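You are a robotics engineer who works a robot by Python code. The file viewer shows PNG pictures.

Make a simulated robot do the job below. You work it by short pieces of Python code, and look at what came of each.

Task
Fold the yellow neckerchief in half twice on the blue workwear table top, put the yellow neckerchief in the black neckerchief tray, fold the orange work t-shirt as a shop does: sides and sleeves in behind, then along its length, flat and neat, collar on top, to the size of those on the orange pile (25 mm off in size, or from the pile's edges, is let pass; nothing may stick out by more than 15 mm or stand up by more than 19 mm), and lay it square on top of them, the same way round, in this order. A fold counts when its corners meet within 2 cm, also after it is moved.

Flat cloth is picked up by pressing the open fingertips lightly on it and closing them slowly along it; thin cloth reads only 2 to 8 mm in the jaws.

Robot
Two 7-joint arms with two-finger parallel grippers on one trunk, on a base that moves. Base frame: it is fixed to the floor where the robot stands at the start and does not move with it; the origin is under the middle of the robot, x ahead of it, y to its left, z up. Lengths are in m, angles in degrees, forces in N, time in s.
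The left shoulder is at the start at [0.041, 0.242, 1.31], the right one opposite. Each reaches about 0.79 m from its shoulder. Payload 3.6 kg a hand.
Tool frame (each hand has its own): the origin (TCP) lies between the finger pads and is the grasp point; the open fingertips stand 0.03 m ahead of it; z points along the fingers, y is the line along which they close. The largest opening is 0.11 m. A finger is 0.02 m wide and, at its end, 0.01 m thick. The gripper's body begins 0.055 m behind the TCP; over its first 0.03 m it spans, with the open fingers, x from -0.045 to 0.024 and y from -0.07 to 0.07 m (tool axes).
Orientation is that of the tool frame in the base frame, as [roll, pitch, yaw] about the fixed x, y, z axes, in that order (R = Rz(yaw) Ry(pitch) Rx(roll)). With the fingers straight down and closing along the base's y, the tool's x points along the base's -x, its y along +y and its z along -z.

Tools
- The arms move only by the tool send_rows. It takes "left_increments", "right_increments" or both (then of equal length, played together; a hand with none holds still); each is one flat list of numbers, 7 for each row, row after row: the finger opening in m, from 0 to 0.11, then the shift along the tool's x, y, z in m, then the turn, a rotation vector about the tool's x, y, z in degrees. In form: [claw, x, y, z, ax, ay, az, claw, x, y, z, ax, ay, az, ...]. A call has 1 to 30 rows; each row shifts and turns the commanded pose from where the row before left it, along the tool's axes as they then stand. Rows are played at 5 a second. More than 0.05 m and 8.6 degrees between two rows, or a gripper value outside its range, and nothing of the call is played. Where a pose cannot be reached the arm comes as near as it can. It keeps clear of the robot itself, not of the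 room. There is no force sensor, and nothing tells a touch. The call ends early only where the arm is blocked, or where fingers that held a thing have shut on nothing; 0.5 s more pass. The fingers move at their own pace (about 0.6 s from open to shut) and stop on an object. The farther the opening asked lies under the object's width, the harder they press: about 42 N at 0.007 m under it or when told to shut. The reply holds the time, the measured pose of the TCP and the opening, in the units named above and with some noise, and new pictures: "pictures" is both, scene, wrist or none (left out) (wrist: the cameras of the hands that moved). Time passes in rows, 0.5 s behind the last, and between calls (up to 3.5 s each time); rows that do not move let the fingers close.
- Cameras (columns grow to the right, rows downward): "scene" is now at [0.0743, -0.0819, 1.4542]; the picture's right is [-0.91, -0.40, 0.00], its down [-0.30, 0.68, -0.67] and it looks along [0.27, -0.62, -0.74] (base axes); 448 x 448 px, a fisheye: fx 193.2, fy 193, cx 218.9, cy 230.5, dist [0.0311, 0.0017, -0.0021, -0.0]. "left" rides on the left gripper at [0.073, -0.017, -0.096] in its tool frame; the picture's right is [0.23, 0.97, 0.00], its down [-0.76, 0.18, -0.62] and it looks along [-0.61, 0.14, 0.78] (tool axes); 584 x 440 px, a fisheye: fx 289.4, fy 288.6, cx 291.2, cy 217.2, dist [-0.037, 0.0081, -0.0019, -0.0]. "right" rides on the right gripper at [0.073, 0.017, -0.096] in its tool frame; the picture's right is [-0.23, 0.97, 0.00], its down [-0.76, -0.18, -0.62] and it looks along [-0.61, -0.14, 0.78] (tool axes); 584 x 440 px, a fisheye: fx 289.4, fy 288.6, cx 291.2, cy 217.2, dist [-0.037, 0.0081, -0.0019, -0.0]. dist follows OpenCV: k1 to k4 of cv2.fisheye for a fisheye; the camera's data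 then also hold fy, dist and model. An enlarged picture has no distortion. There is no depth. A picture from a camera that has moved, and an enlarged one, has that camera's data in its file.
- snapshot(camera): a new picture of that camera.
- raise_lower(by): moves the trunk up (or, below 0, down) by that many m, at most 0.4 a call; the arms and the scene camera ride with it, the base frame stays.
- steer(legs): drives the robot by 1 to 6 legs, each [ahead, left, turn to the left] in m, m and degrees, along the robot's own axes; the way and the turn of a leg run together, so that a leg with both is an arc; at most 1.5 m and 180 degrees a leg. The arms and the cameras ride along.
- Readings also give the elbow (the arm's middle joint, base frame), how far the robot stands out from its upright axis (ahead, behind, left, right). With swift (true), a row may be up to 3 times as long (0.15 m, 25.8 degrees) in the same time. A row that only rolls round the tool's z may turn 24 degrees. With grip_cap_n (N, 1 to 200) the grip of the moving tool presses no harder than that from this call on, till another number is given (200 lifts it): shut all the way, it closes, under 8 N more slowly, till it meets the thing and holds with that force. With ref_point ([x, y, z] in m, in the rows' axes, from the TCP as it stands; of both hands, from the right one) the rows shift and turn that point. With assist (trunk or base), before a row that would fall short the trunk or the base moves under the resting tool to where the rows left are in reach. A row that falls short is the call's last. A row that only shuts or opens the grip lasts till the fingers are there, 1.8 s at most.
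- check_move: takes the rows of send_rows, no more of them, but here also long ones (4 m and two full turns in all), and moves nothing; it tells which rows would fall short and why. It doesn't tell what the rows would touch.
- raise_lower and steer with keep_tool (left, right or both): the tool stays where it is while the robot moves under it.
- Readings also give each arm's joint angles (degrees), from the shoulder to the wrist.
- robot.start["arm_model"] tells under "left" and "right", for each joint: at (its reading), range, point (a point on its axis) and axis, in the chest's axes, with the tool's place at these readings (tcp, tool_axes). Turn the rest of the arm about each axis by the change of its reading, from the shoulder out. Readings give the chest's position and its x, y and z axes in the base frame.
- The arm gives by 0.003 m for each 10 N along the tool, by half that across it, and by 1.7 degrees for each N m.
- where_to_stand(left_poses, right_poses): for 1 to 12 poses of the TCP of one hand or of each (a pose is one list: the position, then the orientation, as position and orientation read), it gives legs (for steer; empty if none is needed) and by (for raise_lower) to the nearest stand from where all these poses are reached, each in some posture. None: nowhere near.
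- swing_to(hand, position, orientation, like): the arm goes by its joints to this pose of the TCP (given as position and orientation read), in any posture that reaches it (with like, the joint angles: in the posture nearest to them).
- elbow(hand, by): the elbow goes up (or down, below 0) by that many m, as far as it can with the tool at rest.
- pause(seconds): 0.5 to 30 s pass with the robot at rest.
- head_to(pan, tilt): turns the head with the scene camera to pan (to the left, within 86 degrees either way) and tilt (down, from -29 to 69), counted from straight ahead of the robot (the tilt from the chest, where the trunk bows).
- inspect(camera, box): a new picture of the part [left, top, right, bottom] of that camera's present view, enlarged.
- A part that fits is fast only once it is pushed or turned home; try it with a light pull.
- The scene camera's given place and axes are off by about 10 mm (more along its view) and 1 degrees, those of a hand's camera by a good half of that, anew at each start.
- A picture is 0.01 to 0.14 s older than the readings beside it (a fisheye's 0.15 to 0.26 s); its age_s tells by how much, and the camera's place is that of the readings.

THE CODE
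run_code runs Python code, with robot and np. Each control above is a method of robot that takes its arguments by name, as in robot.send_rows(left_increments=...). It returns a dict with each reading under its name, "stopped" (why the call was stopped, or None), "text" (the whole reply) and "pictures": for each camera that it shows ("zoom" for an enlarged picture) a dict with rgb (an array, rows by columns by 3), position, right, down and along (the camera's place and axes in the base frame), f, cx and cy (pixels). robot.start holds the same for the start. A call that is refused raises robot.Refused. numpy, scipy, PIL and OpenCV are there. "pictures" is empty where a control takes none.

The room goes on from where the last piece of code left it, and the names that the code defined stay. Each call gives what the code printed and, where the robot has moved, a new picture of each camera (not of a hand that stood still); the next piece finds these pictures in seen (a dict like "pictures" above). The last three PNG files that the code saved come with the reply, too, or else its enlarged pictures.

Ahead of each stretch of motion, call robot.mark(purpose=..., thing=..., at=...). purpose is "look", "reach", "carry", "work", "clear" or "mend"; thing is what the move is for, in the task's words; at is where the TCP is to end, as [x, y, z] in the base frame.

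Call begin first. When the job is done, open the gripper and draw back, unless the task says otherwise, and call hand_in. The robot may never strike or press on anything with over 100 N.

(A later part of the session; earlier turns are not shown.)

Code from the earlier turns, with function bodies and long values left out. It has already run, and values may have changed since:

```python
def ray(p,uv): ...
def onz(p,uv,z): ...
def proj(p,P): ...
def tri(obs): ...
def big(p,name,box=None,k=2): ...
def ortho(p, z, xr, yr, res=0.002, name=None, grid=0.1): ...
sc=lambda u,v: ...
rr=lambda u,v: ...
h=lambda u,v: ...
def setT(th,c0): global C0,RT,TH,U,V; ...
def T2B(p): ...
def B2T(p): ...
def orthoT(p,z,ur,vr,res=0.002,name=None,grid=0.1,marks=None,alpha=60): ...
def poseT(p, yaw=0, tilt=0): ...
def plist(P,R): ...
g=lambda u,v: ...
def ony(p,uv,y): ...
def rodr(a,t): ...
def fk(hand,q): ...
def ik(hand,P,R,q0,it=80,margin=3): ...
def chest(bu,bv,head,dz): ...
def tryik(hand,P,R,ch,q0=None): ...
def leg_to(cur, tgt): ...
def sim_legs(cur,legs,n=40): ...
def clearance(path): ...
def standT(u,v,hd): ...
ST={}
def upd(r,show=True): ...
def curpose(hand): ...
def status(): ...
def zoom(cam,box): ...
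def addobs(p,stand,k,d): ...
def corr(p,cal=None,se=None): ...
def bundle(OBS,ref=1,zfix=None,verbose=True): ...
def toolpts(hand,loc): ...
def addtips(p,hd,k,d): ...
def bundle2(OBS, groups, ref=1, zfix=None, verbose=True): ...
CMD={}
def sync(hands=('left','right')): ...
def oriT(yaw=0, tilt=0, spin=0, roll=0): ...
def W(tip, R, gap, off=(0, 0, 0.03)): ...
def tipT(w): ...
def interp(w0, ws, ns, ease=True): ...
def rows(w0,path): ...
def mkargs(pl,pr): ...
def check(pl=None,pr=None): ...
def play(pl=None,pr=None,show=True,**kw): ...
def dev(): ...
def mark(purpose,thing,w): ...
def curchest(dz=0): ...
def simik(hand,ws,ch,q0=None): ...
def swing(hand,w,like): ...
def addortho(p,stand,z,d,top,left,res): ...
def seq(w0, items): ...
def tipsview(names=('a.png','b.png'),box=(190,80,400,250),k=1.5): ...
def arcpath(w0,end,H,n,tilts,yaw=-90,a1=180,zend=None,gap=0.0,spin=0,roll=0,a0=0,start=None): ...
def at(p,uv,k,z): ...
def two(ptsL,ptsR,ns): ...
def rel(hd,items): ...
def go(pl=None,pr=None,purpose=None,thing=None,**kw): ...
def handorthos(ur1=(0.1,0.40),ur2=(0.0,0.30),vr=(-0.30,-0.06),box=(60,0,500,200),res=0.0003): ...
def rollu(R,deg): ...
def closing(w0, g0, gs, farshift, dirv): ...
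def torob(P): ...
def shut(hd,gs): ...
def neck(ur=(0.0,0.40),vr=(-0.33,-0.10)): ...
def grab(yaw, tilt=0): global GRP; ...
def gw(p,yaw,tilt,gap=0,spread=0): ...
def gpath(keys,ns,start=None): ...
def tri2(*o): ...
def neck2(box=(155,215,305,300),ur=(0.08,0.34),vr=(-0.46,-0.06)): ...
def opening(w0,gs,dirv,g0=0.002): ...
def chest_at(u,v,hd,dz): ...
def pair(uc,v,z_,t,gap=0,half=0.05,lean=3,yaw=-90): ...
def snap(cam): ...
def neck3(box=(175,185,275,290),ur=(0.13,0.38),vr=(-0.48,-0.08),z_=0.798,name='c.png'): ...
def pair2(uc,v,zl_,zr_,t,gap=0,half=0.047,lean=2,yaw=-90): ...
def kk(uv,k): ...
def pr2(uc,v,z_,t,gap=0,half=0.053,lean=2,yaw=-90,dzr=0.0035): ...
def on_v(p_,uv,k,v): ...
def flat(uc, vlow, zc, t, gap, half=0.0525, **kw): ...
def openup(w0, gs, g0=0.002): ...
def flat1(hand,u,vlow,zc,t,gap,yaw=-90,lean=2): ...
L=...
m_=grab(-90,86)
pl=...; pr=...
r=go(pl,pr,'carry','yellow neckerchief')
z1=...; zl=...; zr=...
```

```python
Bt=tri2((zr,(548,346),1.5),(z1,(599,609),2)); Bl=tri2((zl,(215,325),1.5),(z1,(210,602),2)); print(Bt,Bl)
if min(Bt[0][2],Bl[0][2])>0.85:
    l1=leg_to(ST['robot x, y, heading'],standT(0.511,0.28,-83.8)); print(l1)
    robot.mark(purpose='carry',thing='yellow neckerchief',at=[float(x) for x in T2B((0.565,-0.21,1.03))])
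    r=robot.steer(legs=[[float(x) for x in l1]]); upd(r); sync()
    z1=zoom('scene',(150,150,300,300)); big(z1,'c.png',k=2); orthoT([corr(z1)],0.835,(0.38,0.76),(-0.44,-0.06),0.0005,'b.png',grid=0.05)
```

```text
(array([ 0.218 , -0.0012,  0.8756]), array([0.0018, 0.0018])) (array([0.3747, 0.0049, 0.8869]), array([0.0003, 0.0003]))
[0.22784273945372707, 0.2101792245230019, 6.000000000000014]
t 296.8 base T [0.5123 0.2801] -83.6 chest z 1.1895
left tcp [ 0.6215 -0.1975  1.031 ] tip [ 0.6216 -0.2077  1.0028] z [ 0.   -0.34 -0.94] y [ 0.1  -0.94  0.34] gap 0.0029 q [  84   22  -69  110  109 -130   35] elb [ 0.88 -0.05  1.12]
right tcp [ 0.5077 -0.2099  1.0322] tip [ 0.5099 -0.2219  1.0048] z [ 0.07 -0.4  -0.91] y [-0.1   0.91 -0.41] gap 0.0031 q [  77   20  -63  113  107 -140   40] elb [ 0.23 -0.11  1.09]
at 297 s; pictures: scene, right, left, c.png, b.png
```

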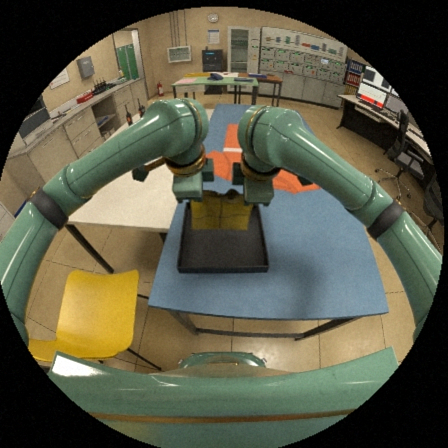

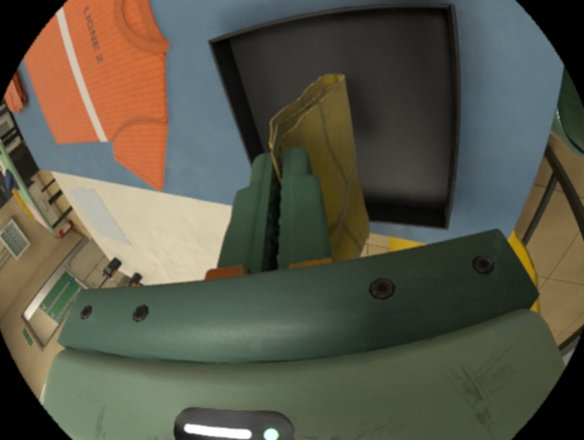

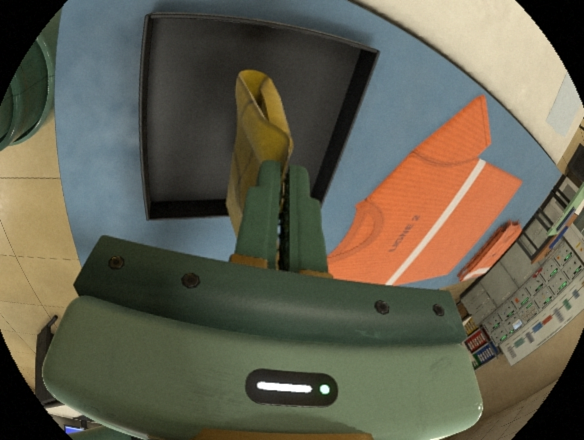

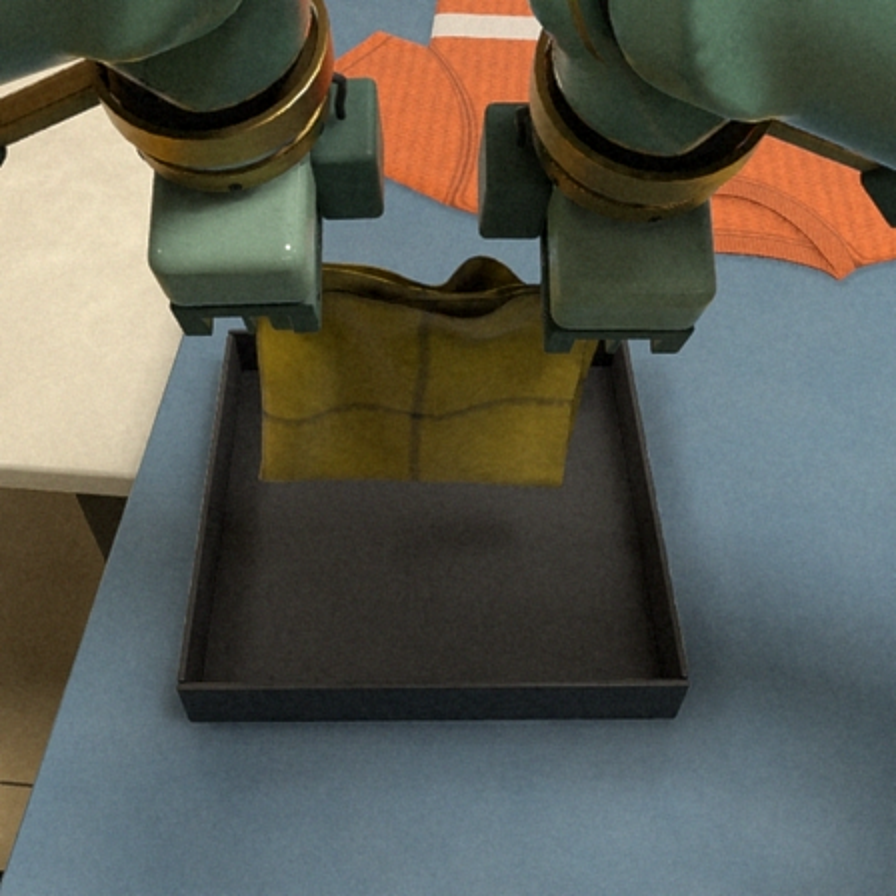

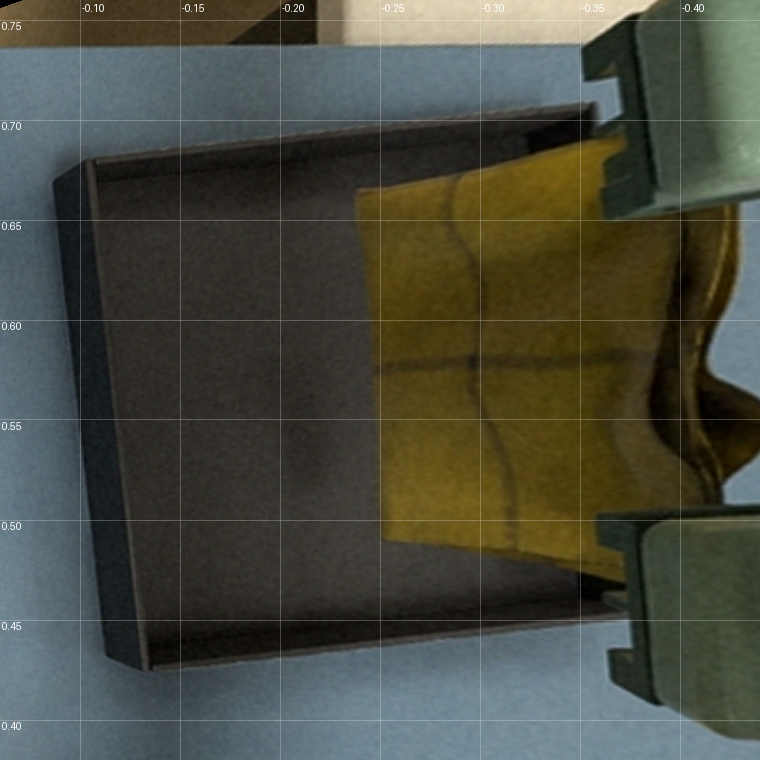

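```python
TC=np.array([0.567,-0.243]); tf=np.array([0.108,-0.994]); tl=np.array([0.994,0.108])
def tp(s_,l_,z_): q=TC+s_*tf+l_*tl; return [q[0],q[1],z_]
yw=-83.8
m_=grab(-83.6,22); print(m_)
pl,pr=gpath([(tp(0.055,-0.008,0.978),yw,20),(tp(0.08,-0.008,0.947),yw,20),(tp(0.058,-0.008,0.915),yw,21),(tp(0.004,-0.008,0.868),yw,25),(tp(-0.052,-0.008,0.818),yw,28)],[5,3,3,4,6])
r=go(pl,pr,'carry','yellow neckerchief')
if r:
    z1=zoom('scene',(160,170,290,290)); big(z1,'c.png',k=2)
    zl,zr=tipsview(box=(130,40,450,260))
```

```text
[ 0.5657 -0.2148  1.0038]
NOTE ["left joints allow a turn about the tool's z of: [230.0, -180.0]", "right joints allow a turn about the tool's z of: [140.0, -230.0]"]
t 301.8 base T [0.5121 0.2802] -83.6 chest z 1.1895
left tcp [ 0.6078 -0.1719  0.8452] tip [ 0.6081 -0.1849  0.8182] z [ 0.01 -0.43 -0.9 ] y [ 0.09 -0.9   0.43] gap 0.0029 q [  55   21  -74  108   63 -112   22] elb [0.87 0.02 0.99]
right tcp [ 0.4945 -0.1841  0.8467] tip [ 0.497  -0.199   0.8208] z [ 0.08 -0.5  -0.86] y [-0.08  0.86 -0.5 ] gap 0.0032 q [  45   23  -65  113   54 -114   16] elb [ 0.2  -0.02  0.96]
 dev left [-1.2  0.4  1.3] [ 0.1 -0.1  0.1]
 dev right [-0.6 -0.   1.7] [-0.1 -0.2 -0.2]
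at 302 s; pictures: scene, right, left, c.png, a.png, b.png
```

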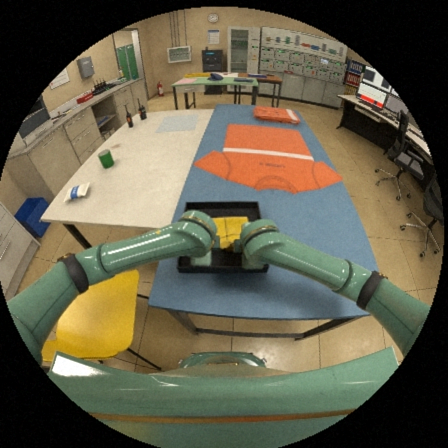

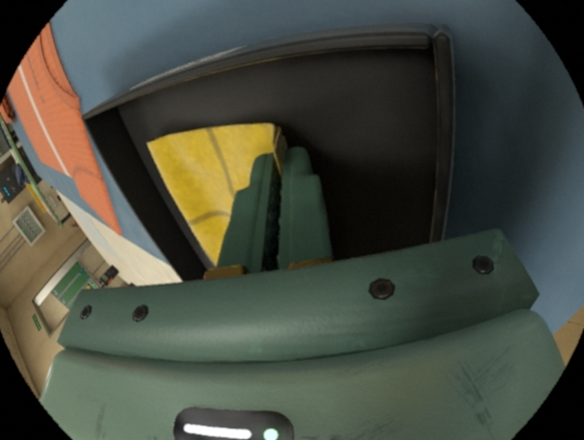

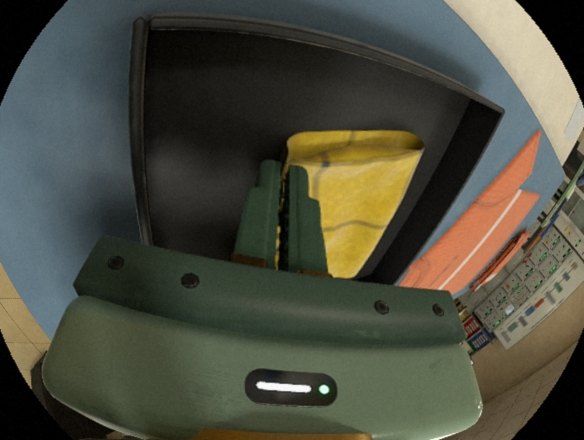

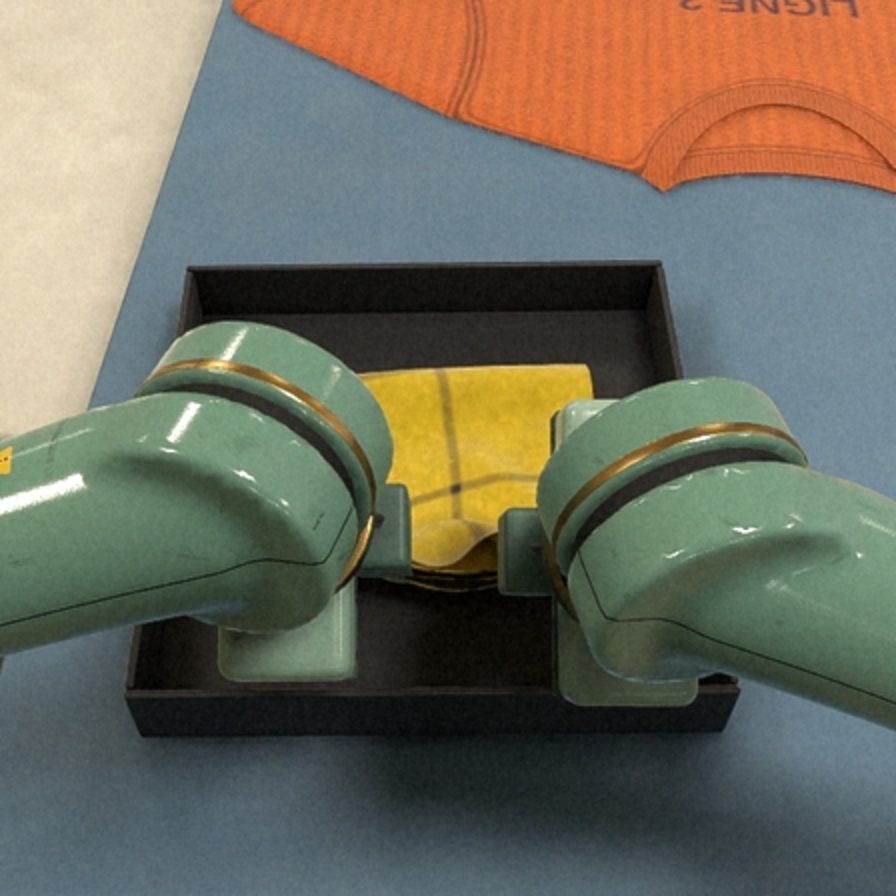

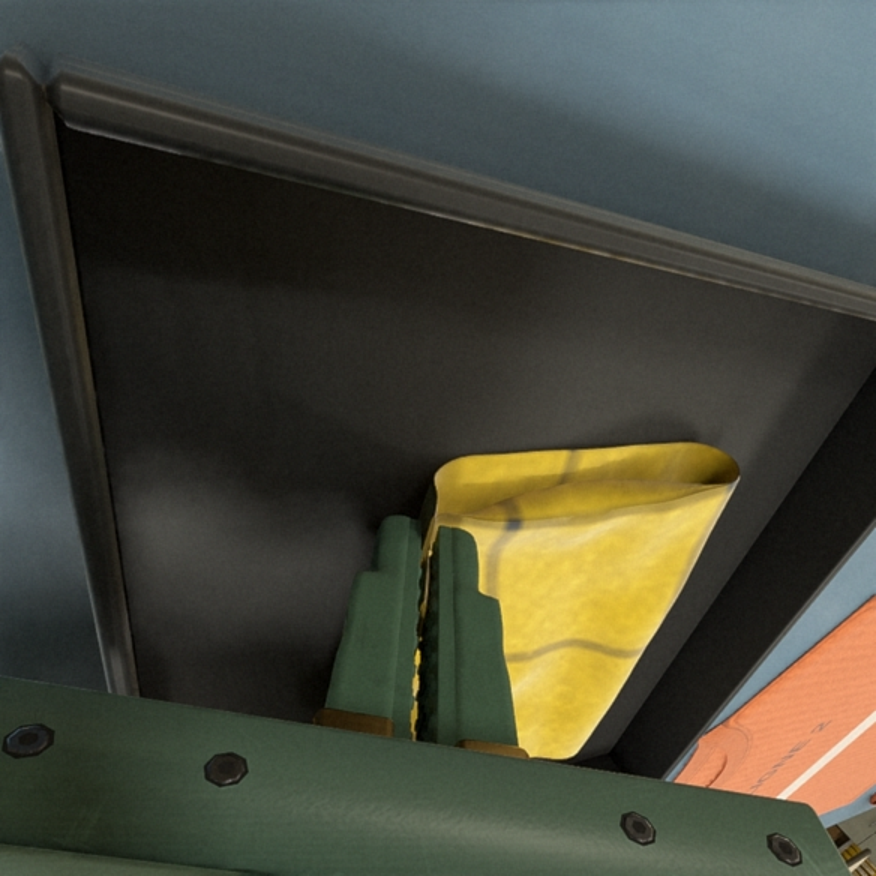

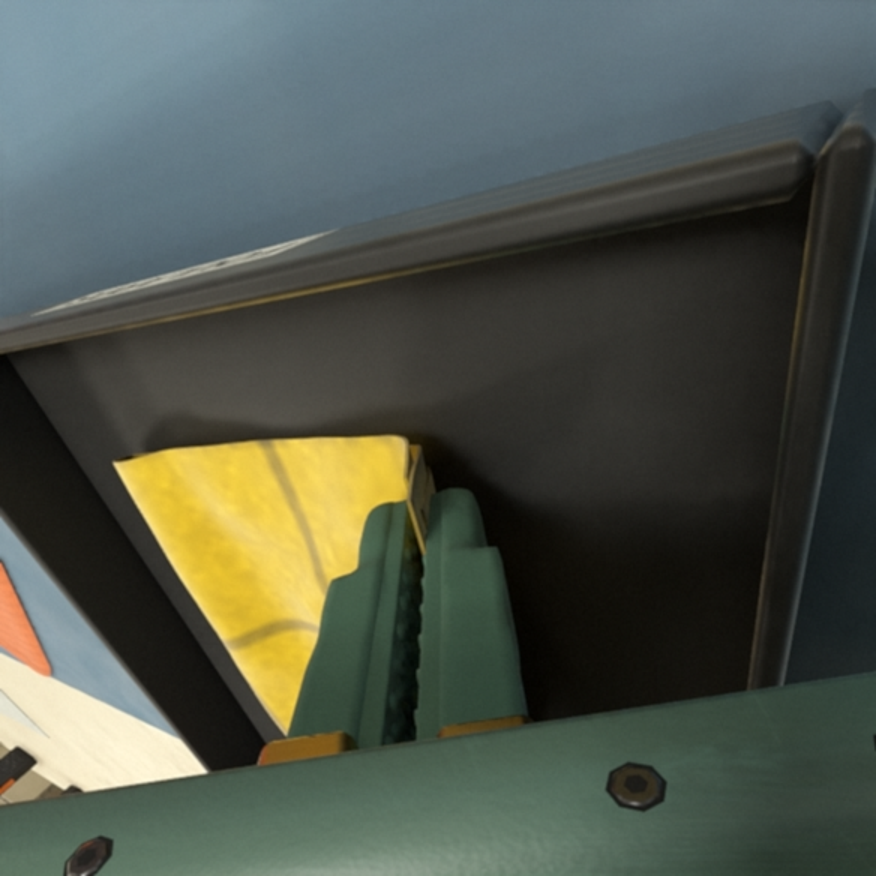

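```python
print(tri2((zr,(115,463),1.5),(z1,(588,365),2)))
print('floor corner far right',tri2((zl,(610,752),1.5),(z1,(645,311),2)))
print('rim far right',tri2((zl,(668,779),1.5),(z1,(662,262),2)), 'rim near right',tri2((zr,(850,130),1.5),(z1,(738,688),2)))
print('dot',tri2((zl,(570,643),1.5),(z1,(456,489),2)))
```

```text
(array([ 0.4914, -0.3187,  0.8208]), array([0.0021, 0.0021]))
floor corner far right (array([ 0.4564, -0.3827,  0.7996]), array([0.0005, 0.0005]))
rim far right (array([ 0.4531, -0.4073,  0.8222]), array([0.0061, 0.0061])) rim near right (array([ 0.427 , -0.1312,  0.8403]), array([0.0009, 0.0009]))
dot (array([ 0.559 , -0.2619,  0.8036]), array([0.0141, 0.0141]))
at 302 s; pictures: none, as the robot has not moved
```

```python
pl,pr=gpath([(tp(-0.056,-0.008,0.813),yw,30)],[2])
pl+=openup(pl[-1],[0.013,0.022],0.003); pr+=openup(pr[-1],[0.013,0.022],0.003)
bk=np.array([-tf[0],-tf[1],0])
it=[(bk*d+np.array([0,0,dz]),0.022) for d,dz in [(0.005,0.0),(0.012,0.001),(0.02,0.004),(0.028,0.011),(0.035,0.023),(0.039,0.042),(0.04,0.065)]]
pl+=seq(pl[-1],it); pr+=seq(pr[-1],it)
r=go(pl,pr,'clear','yellow neckerchief')
if r:
    z1=zoom('scene',(160,170,290,290)); big(z1,'c.png',k=2)
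    zl,zr=tipsview(box=(200,50,420,230))
```

```text
NOTE ["left joints allow a turn about the tool's z of: [220.0, -170.0]", "right joints allow a turn about the tool's z of: [120.0, -220.0]"]
t 304.4 base T [0.5121 0.2802] -83.6 chest z 1.1894
left tcp [ 0.6036 -0.1353  0.9083] tip [ 0.604  -0.1494  0.8818] z [ 0.01 -0.47 -0.88] y [ 0.09 -0.88  0.47] gap 0.0223 q [  57   21  -72  122   76 -132   38] elb [0.87 0.01 1.  ]
right tcp [ 0.4903 -0.147   0.9096] tip [ 0.493  -0.1629  0.8843] z [ 0.09 -0.53 -0.84] y [-0.09  0.84 -0.53] gap 0.0224 q [  43   21  -60  127   66 -138   28] elb [ 0.22 -0.01  0.95]
 dev left [-1.4  0.7  0.5] [-0.   0.   0.1]
 dev right [-0.6  0.4  0.1] [-0.2 -0.1  0.3]
at 304 s; pictures: scene, right, left, c.png, a.png, b.png
```

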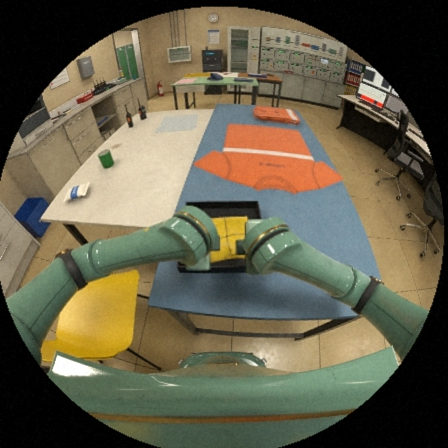

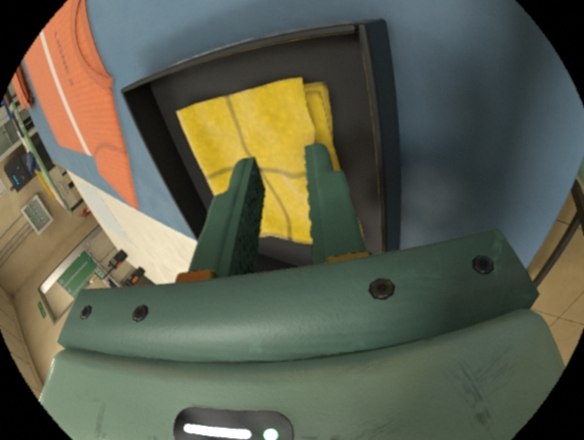

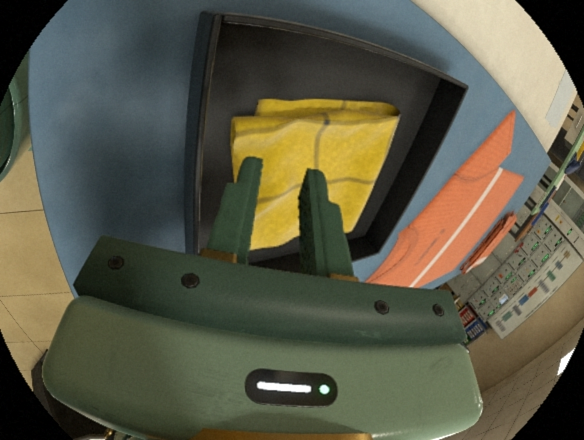

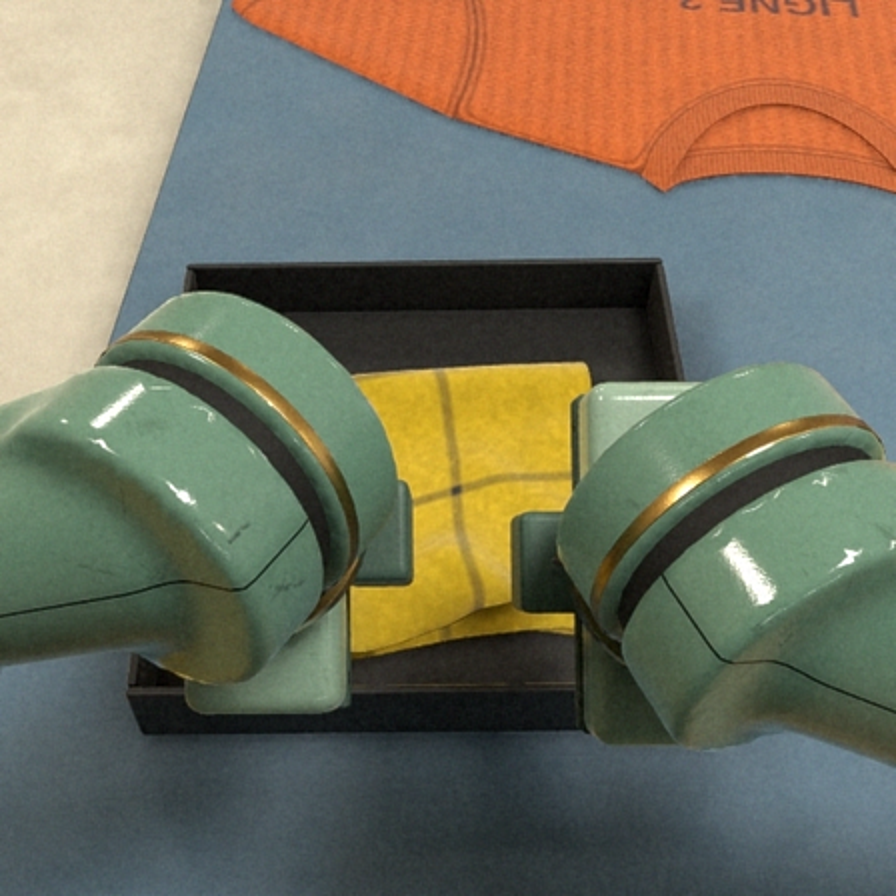

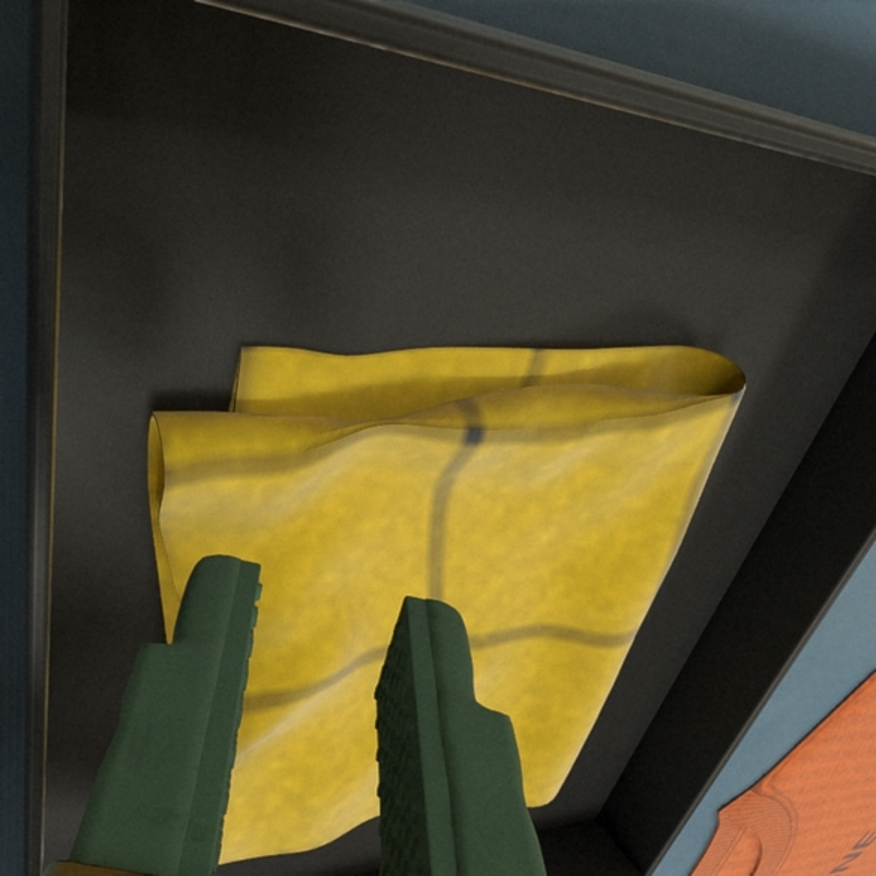

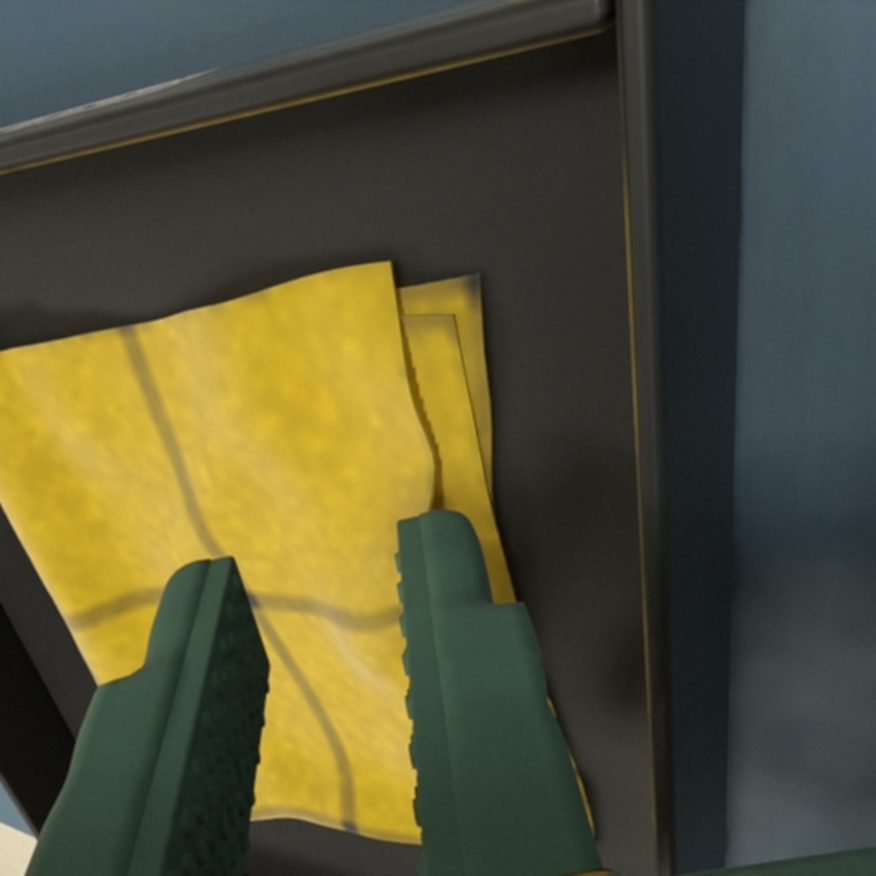

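```python
def T2(p_): d=np.array(p_[:2])-TC; return np.round([d@tf,d@tl,p_[2]],4)
for nm,uv,z_ in [('4',(391,261),0.808),('4',(391,261),0.812),('3',(455,315),0.806),('2',(481,273),0.805),('4 mark',(125,327),0.81)]: print(nm,z_,T2(at(zr,uv,1.5,z_)))
for nm,uv,z_ in [('bottom end',(241,347),0.803),('top end',(152,412),0.805),('top mid pt',(162,476),0.81),('apex2',(746,385),0.812),('b mark',(538,349),0.803),('t dot',(472,437),0.814)]: print(nm,z_,T2(at(zl,uv,1.5,z_)))
```

```text
4 0.808 [-0.0606 -0.0905  0.808 ]
4 0.812 [-0.0632 -0.0916  0.812 ]
3 0.806 [-0.0715 -0.0793  0.806 ]
2 0.805 [-0.0777 -0.0862  0.805 ]
4 mark 0.81 [ 0.0155 -0.0826  0.81  ]
bottom end 0.803 [-0.0737  0.0639  0.803 ]
top end 0.805 [-0.0925  0.0498  0.805 ]
top mid pt 0.81 [-0.0907  0.0377  0.81  ]
apex2 0.812 [0.0771 0.0675 0.812 ]
b mark 0.803 [0.0063 0.0691 0.803 ]
t dot 0.814 [-0.0142  0.0506  0.814 ]
at 304 s; pictures: none, as the robot has not moved
```

```python
RL=oriT(yw,2,-90,-2); RR=oriT(yw,2,90,2)
L=[W(tp(-0.088,0.036,0.855),oriT(yw,12,-90,-2),0.0),W(tp(-0.088,0.028,0.818),RL,0.0),W(tp(-0.088,0.030,0.808),RL,0.0),W(tp(-0.088,0.031,0.8025),RL,0.0)]
R_=[W(tp(-0.05,-0.071,0.86),oriT(yw,12,90,2),0.0),W(tp(-0.036,-0.072,0.824),RR,0.0),W(tp(-0.040,-0.071,0.8125),RR,0.0),W(tp(-0.050,-0.068,0.8078),RR,0.0)]
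pl,pr=two(L,R_,[4,4,2,3])
r=go(pl,pr,'work','yellow neckerchief')
if r: zl,zr=tipsview(box=(200,70,380,230))
```

```text
NOTE ["left joints allow a turn about the tool's z of: [190.0, -150.0]", "right joints allow a turn about the tool's z of: [160.0, -180.0]"]
t 307.4 base T [0.5121 0.2802] -83.6 chest z 1.1894
left tcp [ 0.5884 -0.15    0.8341] tip [ 0.5875 -0.1512  0.8041] z [-0.03 -0.04 -1.  ] y [ 0.11 -0.99  0.04] gap 0.0 q [  55   14  -66   96   90 -124   21] elb [0.84 0.01 0.98]
right tcp [ 0.4931 -0.1994  0.8389] tip [ 0.4943 -0.2005  0.8089] z [ 0.04 -0.03 -1.  ] y [-0.11  0.99 -0.04] gap 0.0 q [  48   13  -50   93   88 -133   12] elb [ 0.25 -0.03  0.96]
 dev left [-0.8  1.   1.6] [-0.1 -0.2 -0. ]
 dev right [0.3 0.2 1.1] [-0.2 -0.1 -0.1]
at 307 s; pictures: scene, right, left, a.png, b.png
```

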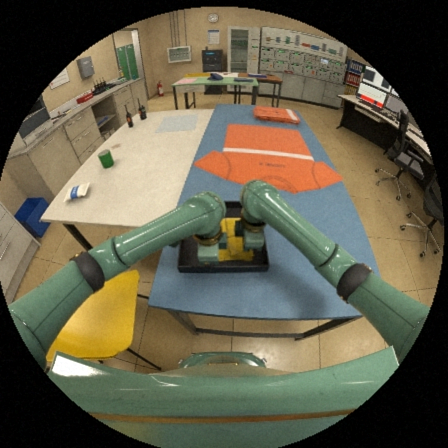

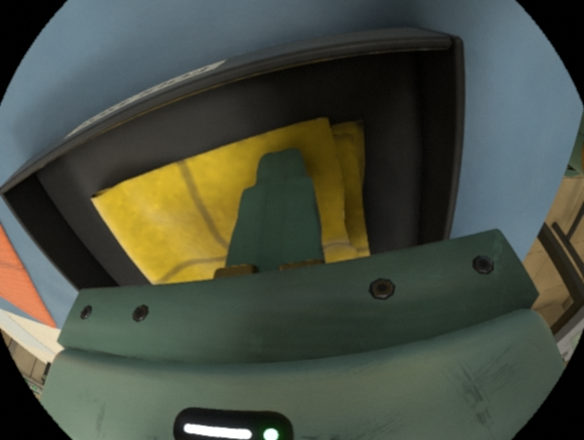

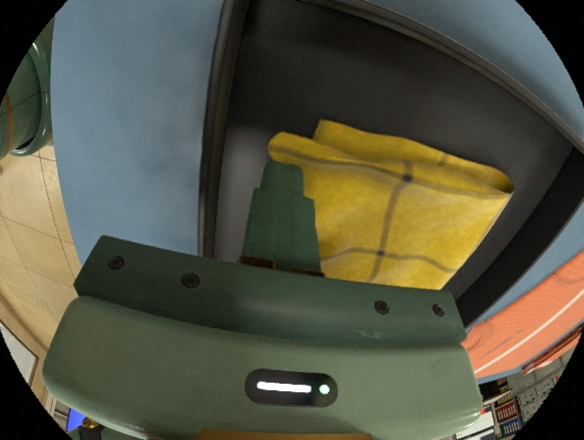

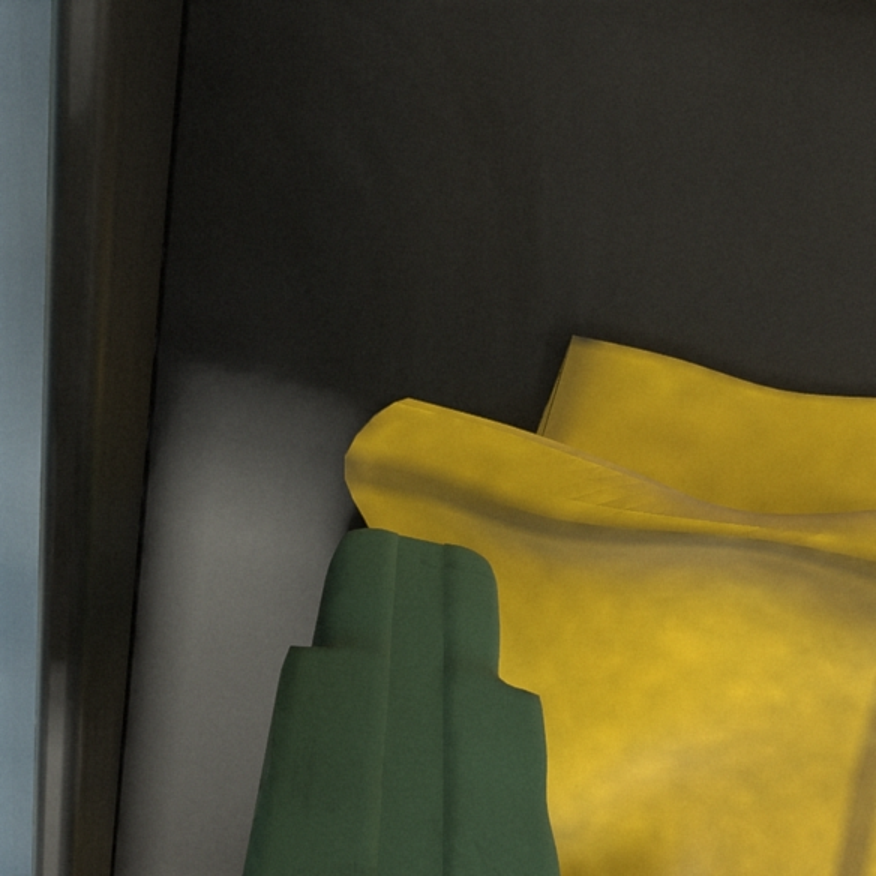

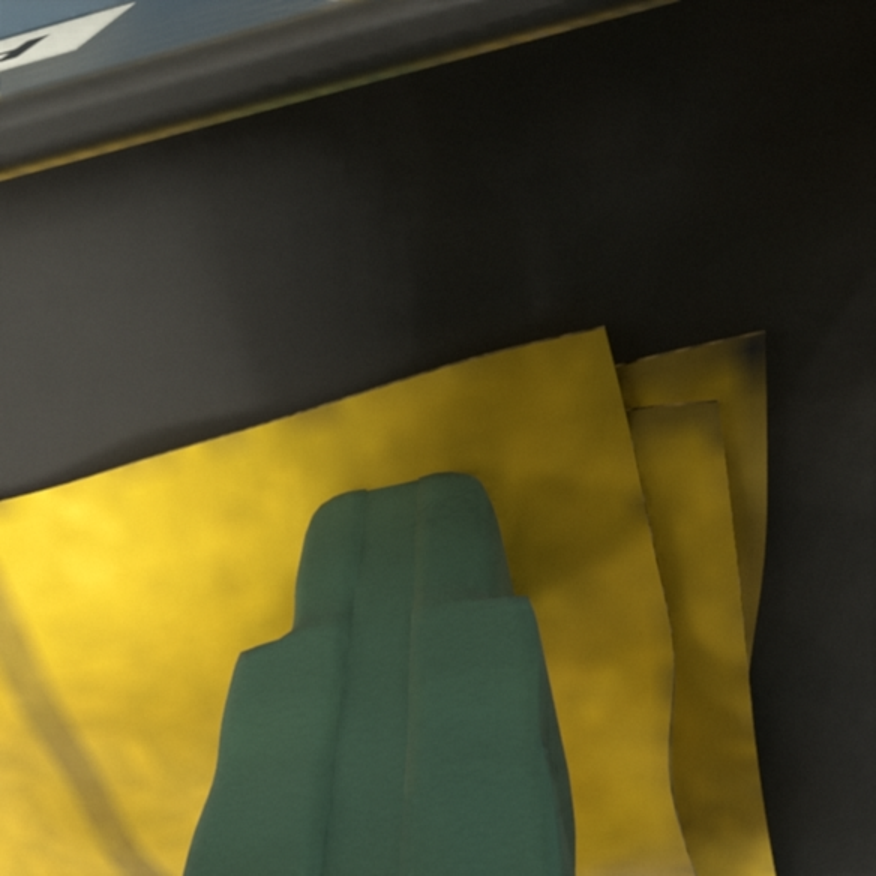

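```python
status()
```

```text
t 307.4 base T [0.5121 0.2802] -83.6 chest z 1.1894
left tcp [ 0.5884 -0.15    0.8341] tip [ 0.5875 -0.1512  0.8041] z [-0.03 -0.04 -1.  ] y [ 0.11 -0.99  0.04] gap 0.0 q [  55   14  -66   96   90 -124   21] elb [0.84 0.01 0.98]
right tcp [ 0.4931 -0.1994  0.8389] tip [ 0.4943 -0.2005  0.8089] z [ 0.04 -0.03 -1.  ] y [-0.11  0.99 -0.04] gap 0.0 q [  48   13  -50   93   88 -133   12] elb [ 0.25 -0.03  0.96]
at 307 s; pictures: none, as the robot has not moved
```

```python
zl,zr=tipsview()
ps=snap('scene');big(ps,'c.png',None,2)
print(T2(tipT(CMD['left'])),T2(tipT(CMD['right'])))
```

```text
[-0.088   0.031   0.8025] [-0.05   -0.068   0.8078]
at 307 s; pictures: a.png, b.png, c.png
```

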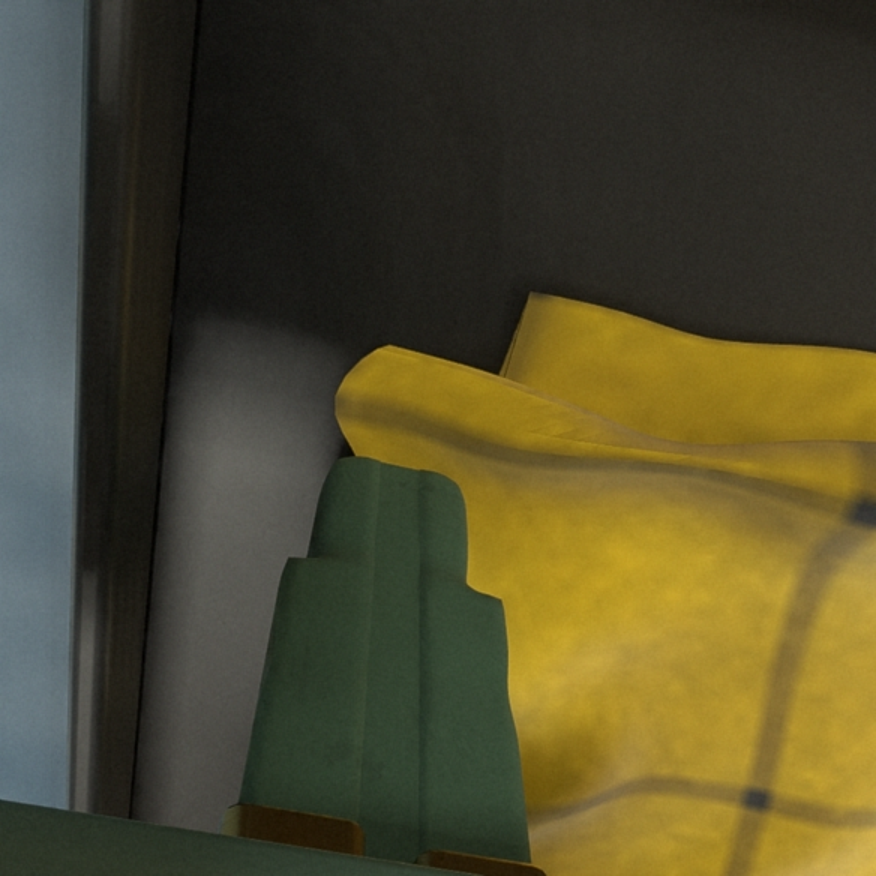

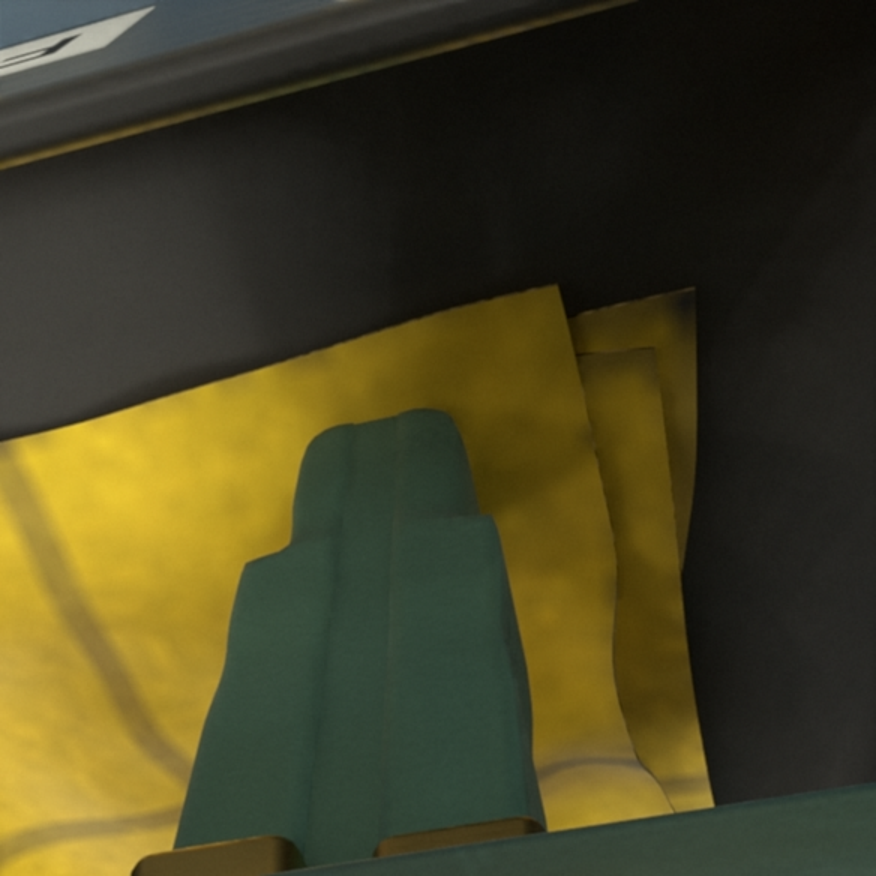

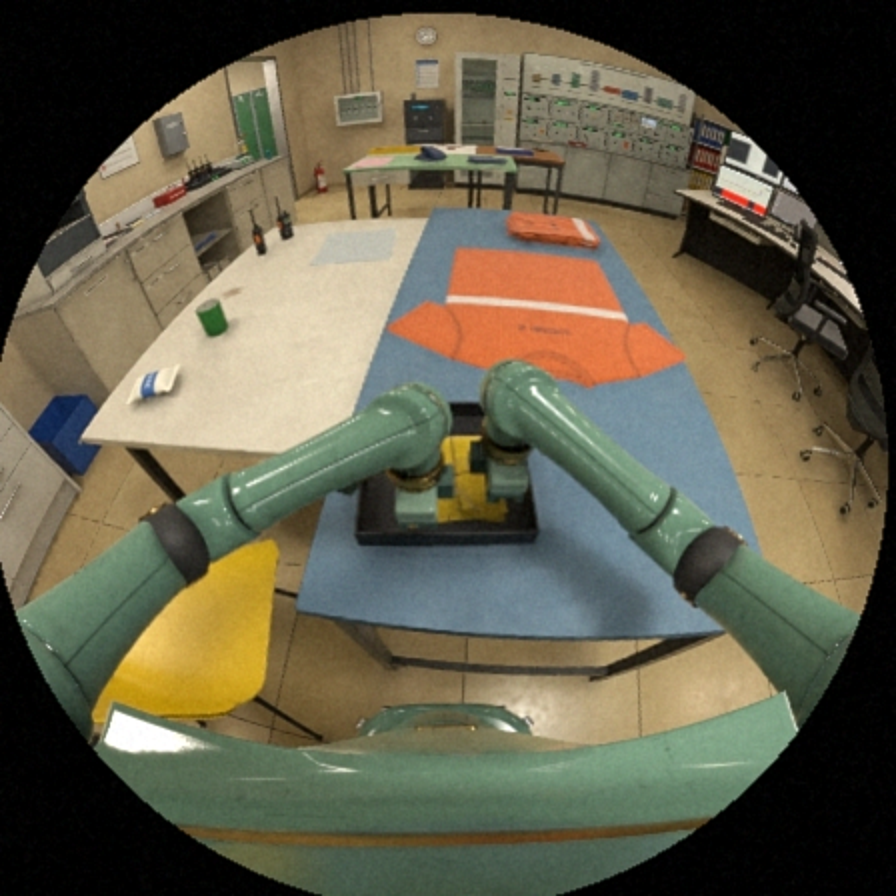

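```python
RL=CMD['left'][1];RR=CMD['right'][1]
pl=interp(CMD['left'],[W(tp(-0.083,0.046,0.8028),RL,0)],[5])
r=go(pl,None,'work','yellow neckerchief')
zl,zr=tipsview()
p=snap('left');big(p,'c.png',None,1.5)
```

```text
NOTE ["left joints allow a turn about the tool's z of: [190.0, -150.0]"]
t 308.9 base T [0.5121 0.2802] -83.6 chest z 1.1893
left tcp [ 0.604  -0.1539  0.8345] tip [ 0.6032 -0.1551  0.8045] z [-0.03 -0.04 -1.  ] y [ 0.11 -0.99  0.04] gap 0.0 q [  55   16  -66   97   91 -123   20] elb [0.85 0.01 0.98]
right tcp [ 0.4934 -0.1993  0.8388] tip [ 0.4946 -0.2003  0.8088] z [ 0.04 -0.03 -1.  ] y [-0.11  0.99 -0.04] gap 0.0 q [  48   13  -50   93   88 -133   12] elb [ 0.25 -0.03  0.96]
 dev left [-0.5  0.5  1.7] [-0.1 -0.2 -0. ]
 dev right [0.6 0.4 1. ] [-0.1 -0.1 -0.1]
at 309 s; pictures: scene, left, a.png, b.png, c.png
```

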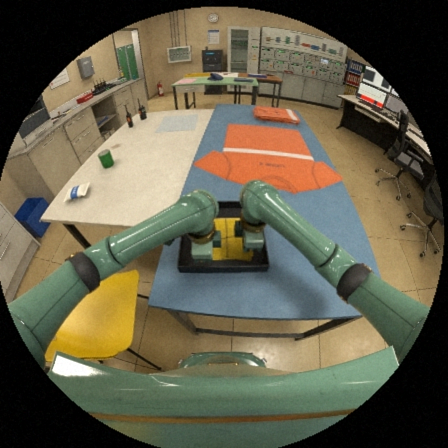

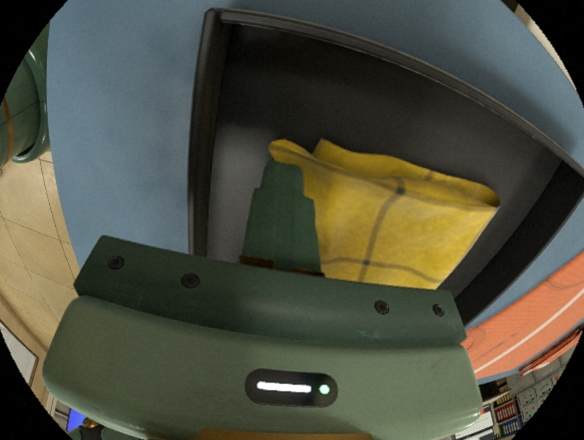

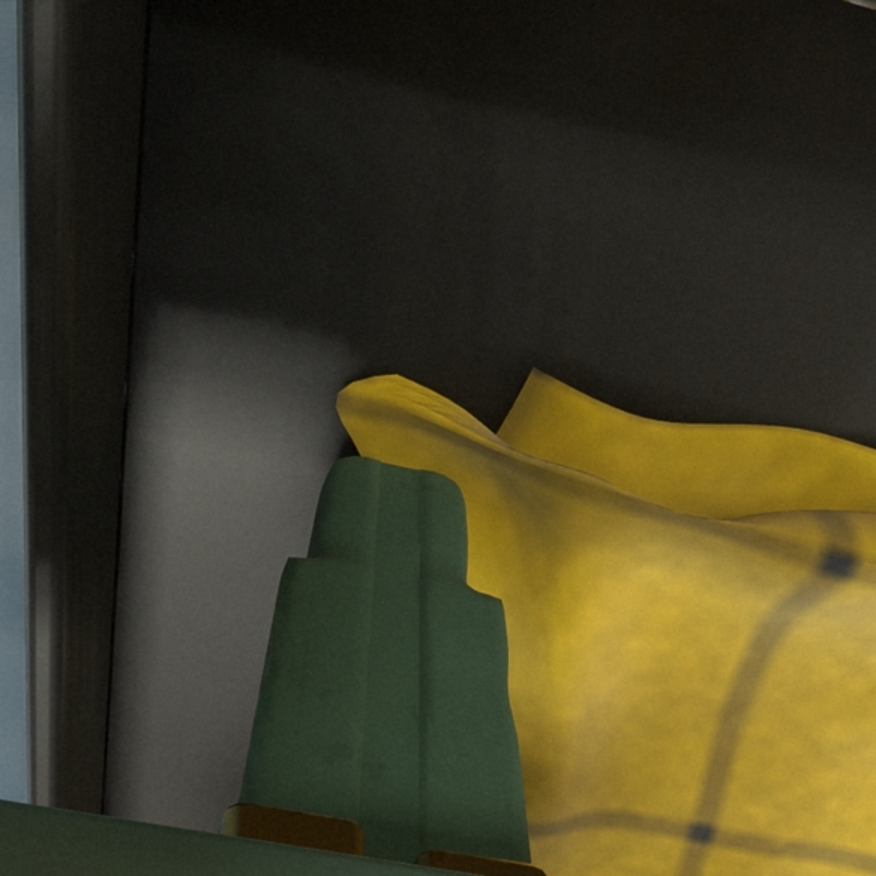

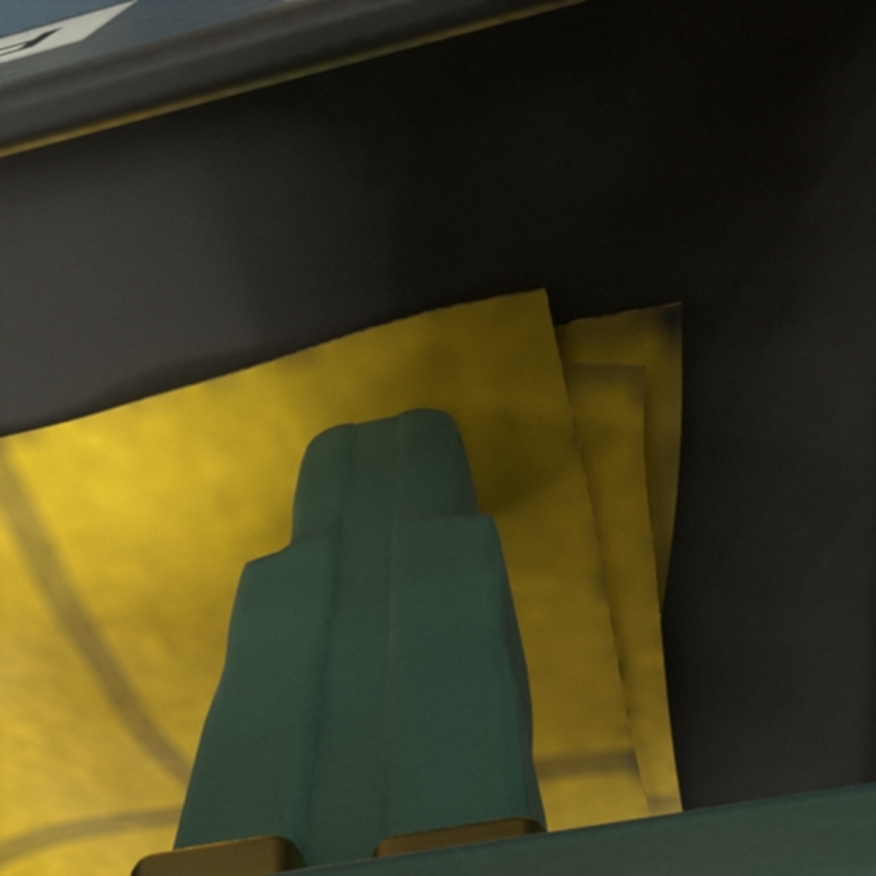

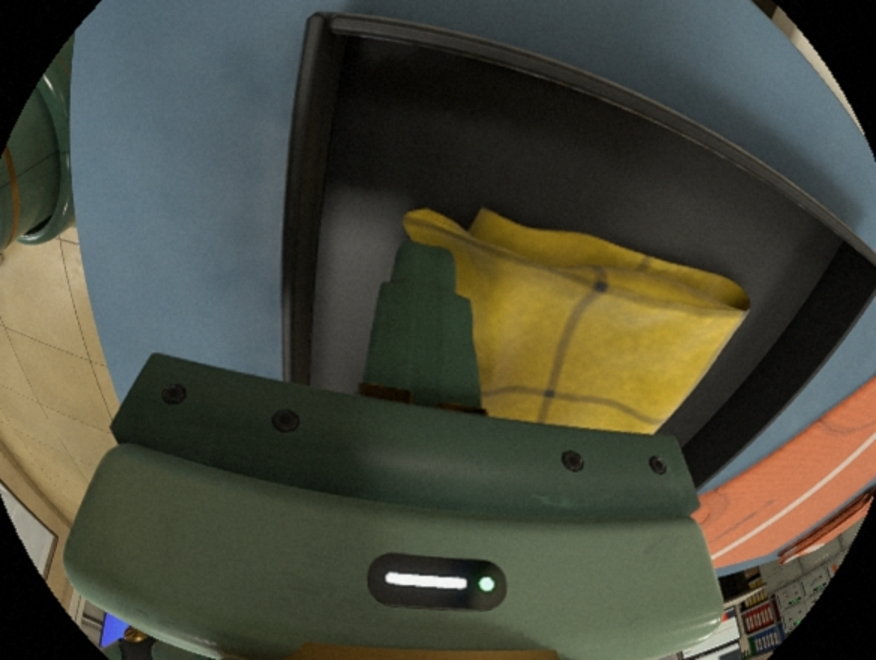

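```python
for nm,p_,uv,z_ in [('bottom crease',zl,(534,368),0.803),('top crease a',zl,(398,375),0.806),('top crease b',zl,(337,398),0.809),
                 ('l4',zr,(545,290),0.808),('l3',zr,(644,366),0.805),('l2',zr,(682,302),0.803)]:
    print(nm,T2(at(p_,uv,1.5,z_)))
# tray position check
for nm,p_,uv,z_ in [('rim corner',p,(318,14),0.838)]:
    print(nm,T2(at(p_,uv,1.5,z_)))
orthoT([corr(snap('left'))],0.805,(0.42,0.72),(-0.39,-0.09),0.0004,'a.png',grid=0.02)
orthoT([corr(snap('right'))],0.805,(0.42,0.72),(-0.39,-0.09),0.0004,'b.png',grid=0.02);
```

```text
bottom crease [-0.068   0.0742  0.803 ]
top crease a [-0.086   0.0705  0.806 ]
top crease b [-0.0935  0.0669  0.809 ]
l4 [-0.0739 -0.0898  0.808 ]
l3 [-0.0844 -0.0767  0.805 ]
l2 [-0.0897 -0.0829  0.803 ]
rim corner [-0.1239  0.1285  0.838 ]
at 309 s; pictures: a.png, b.png
```

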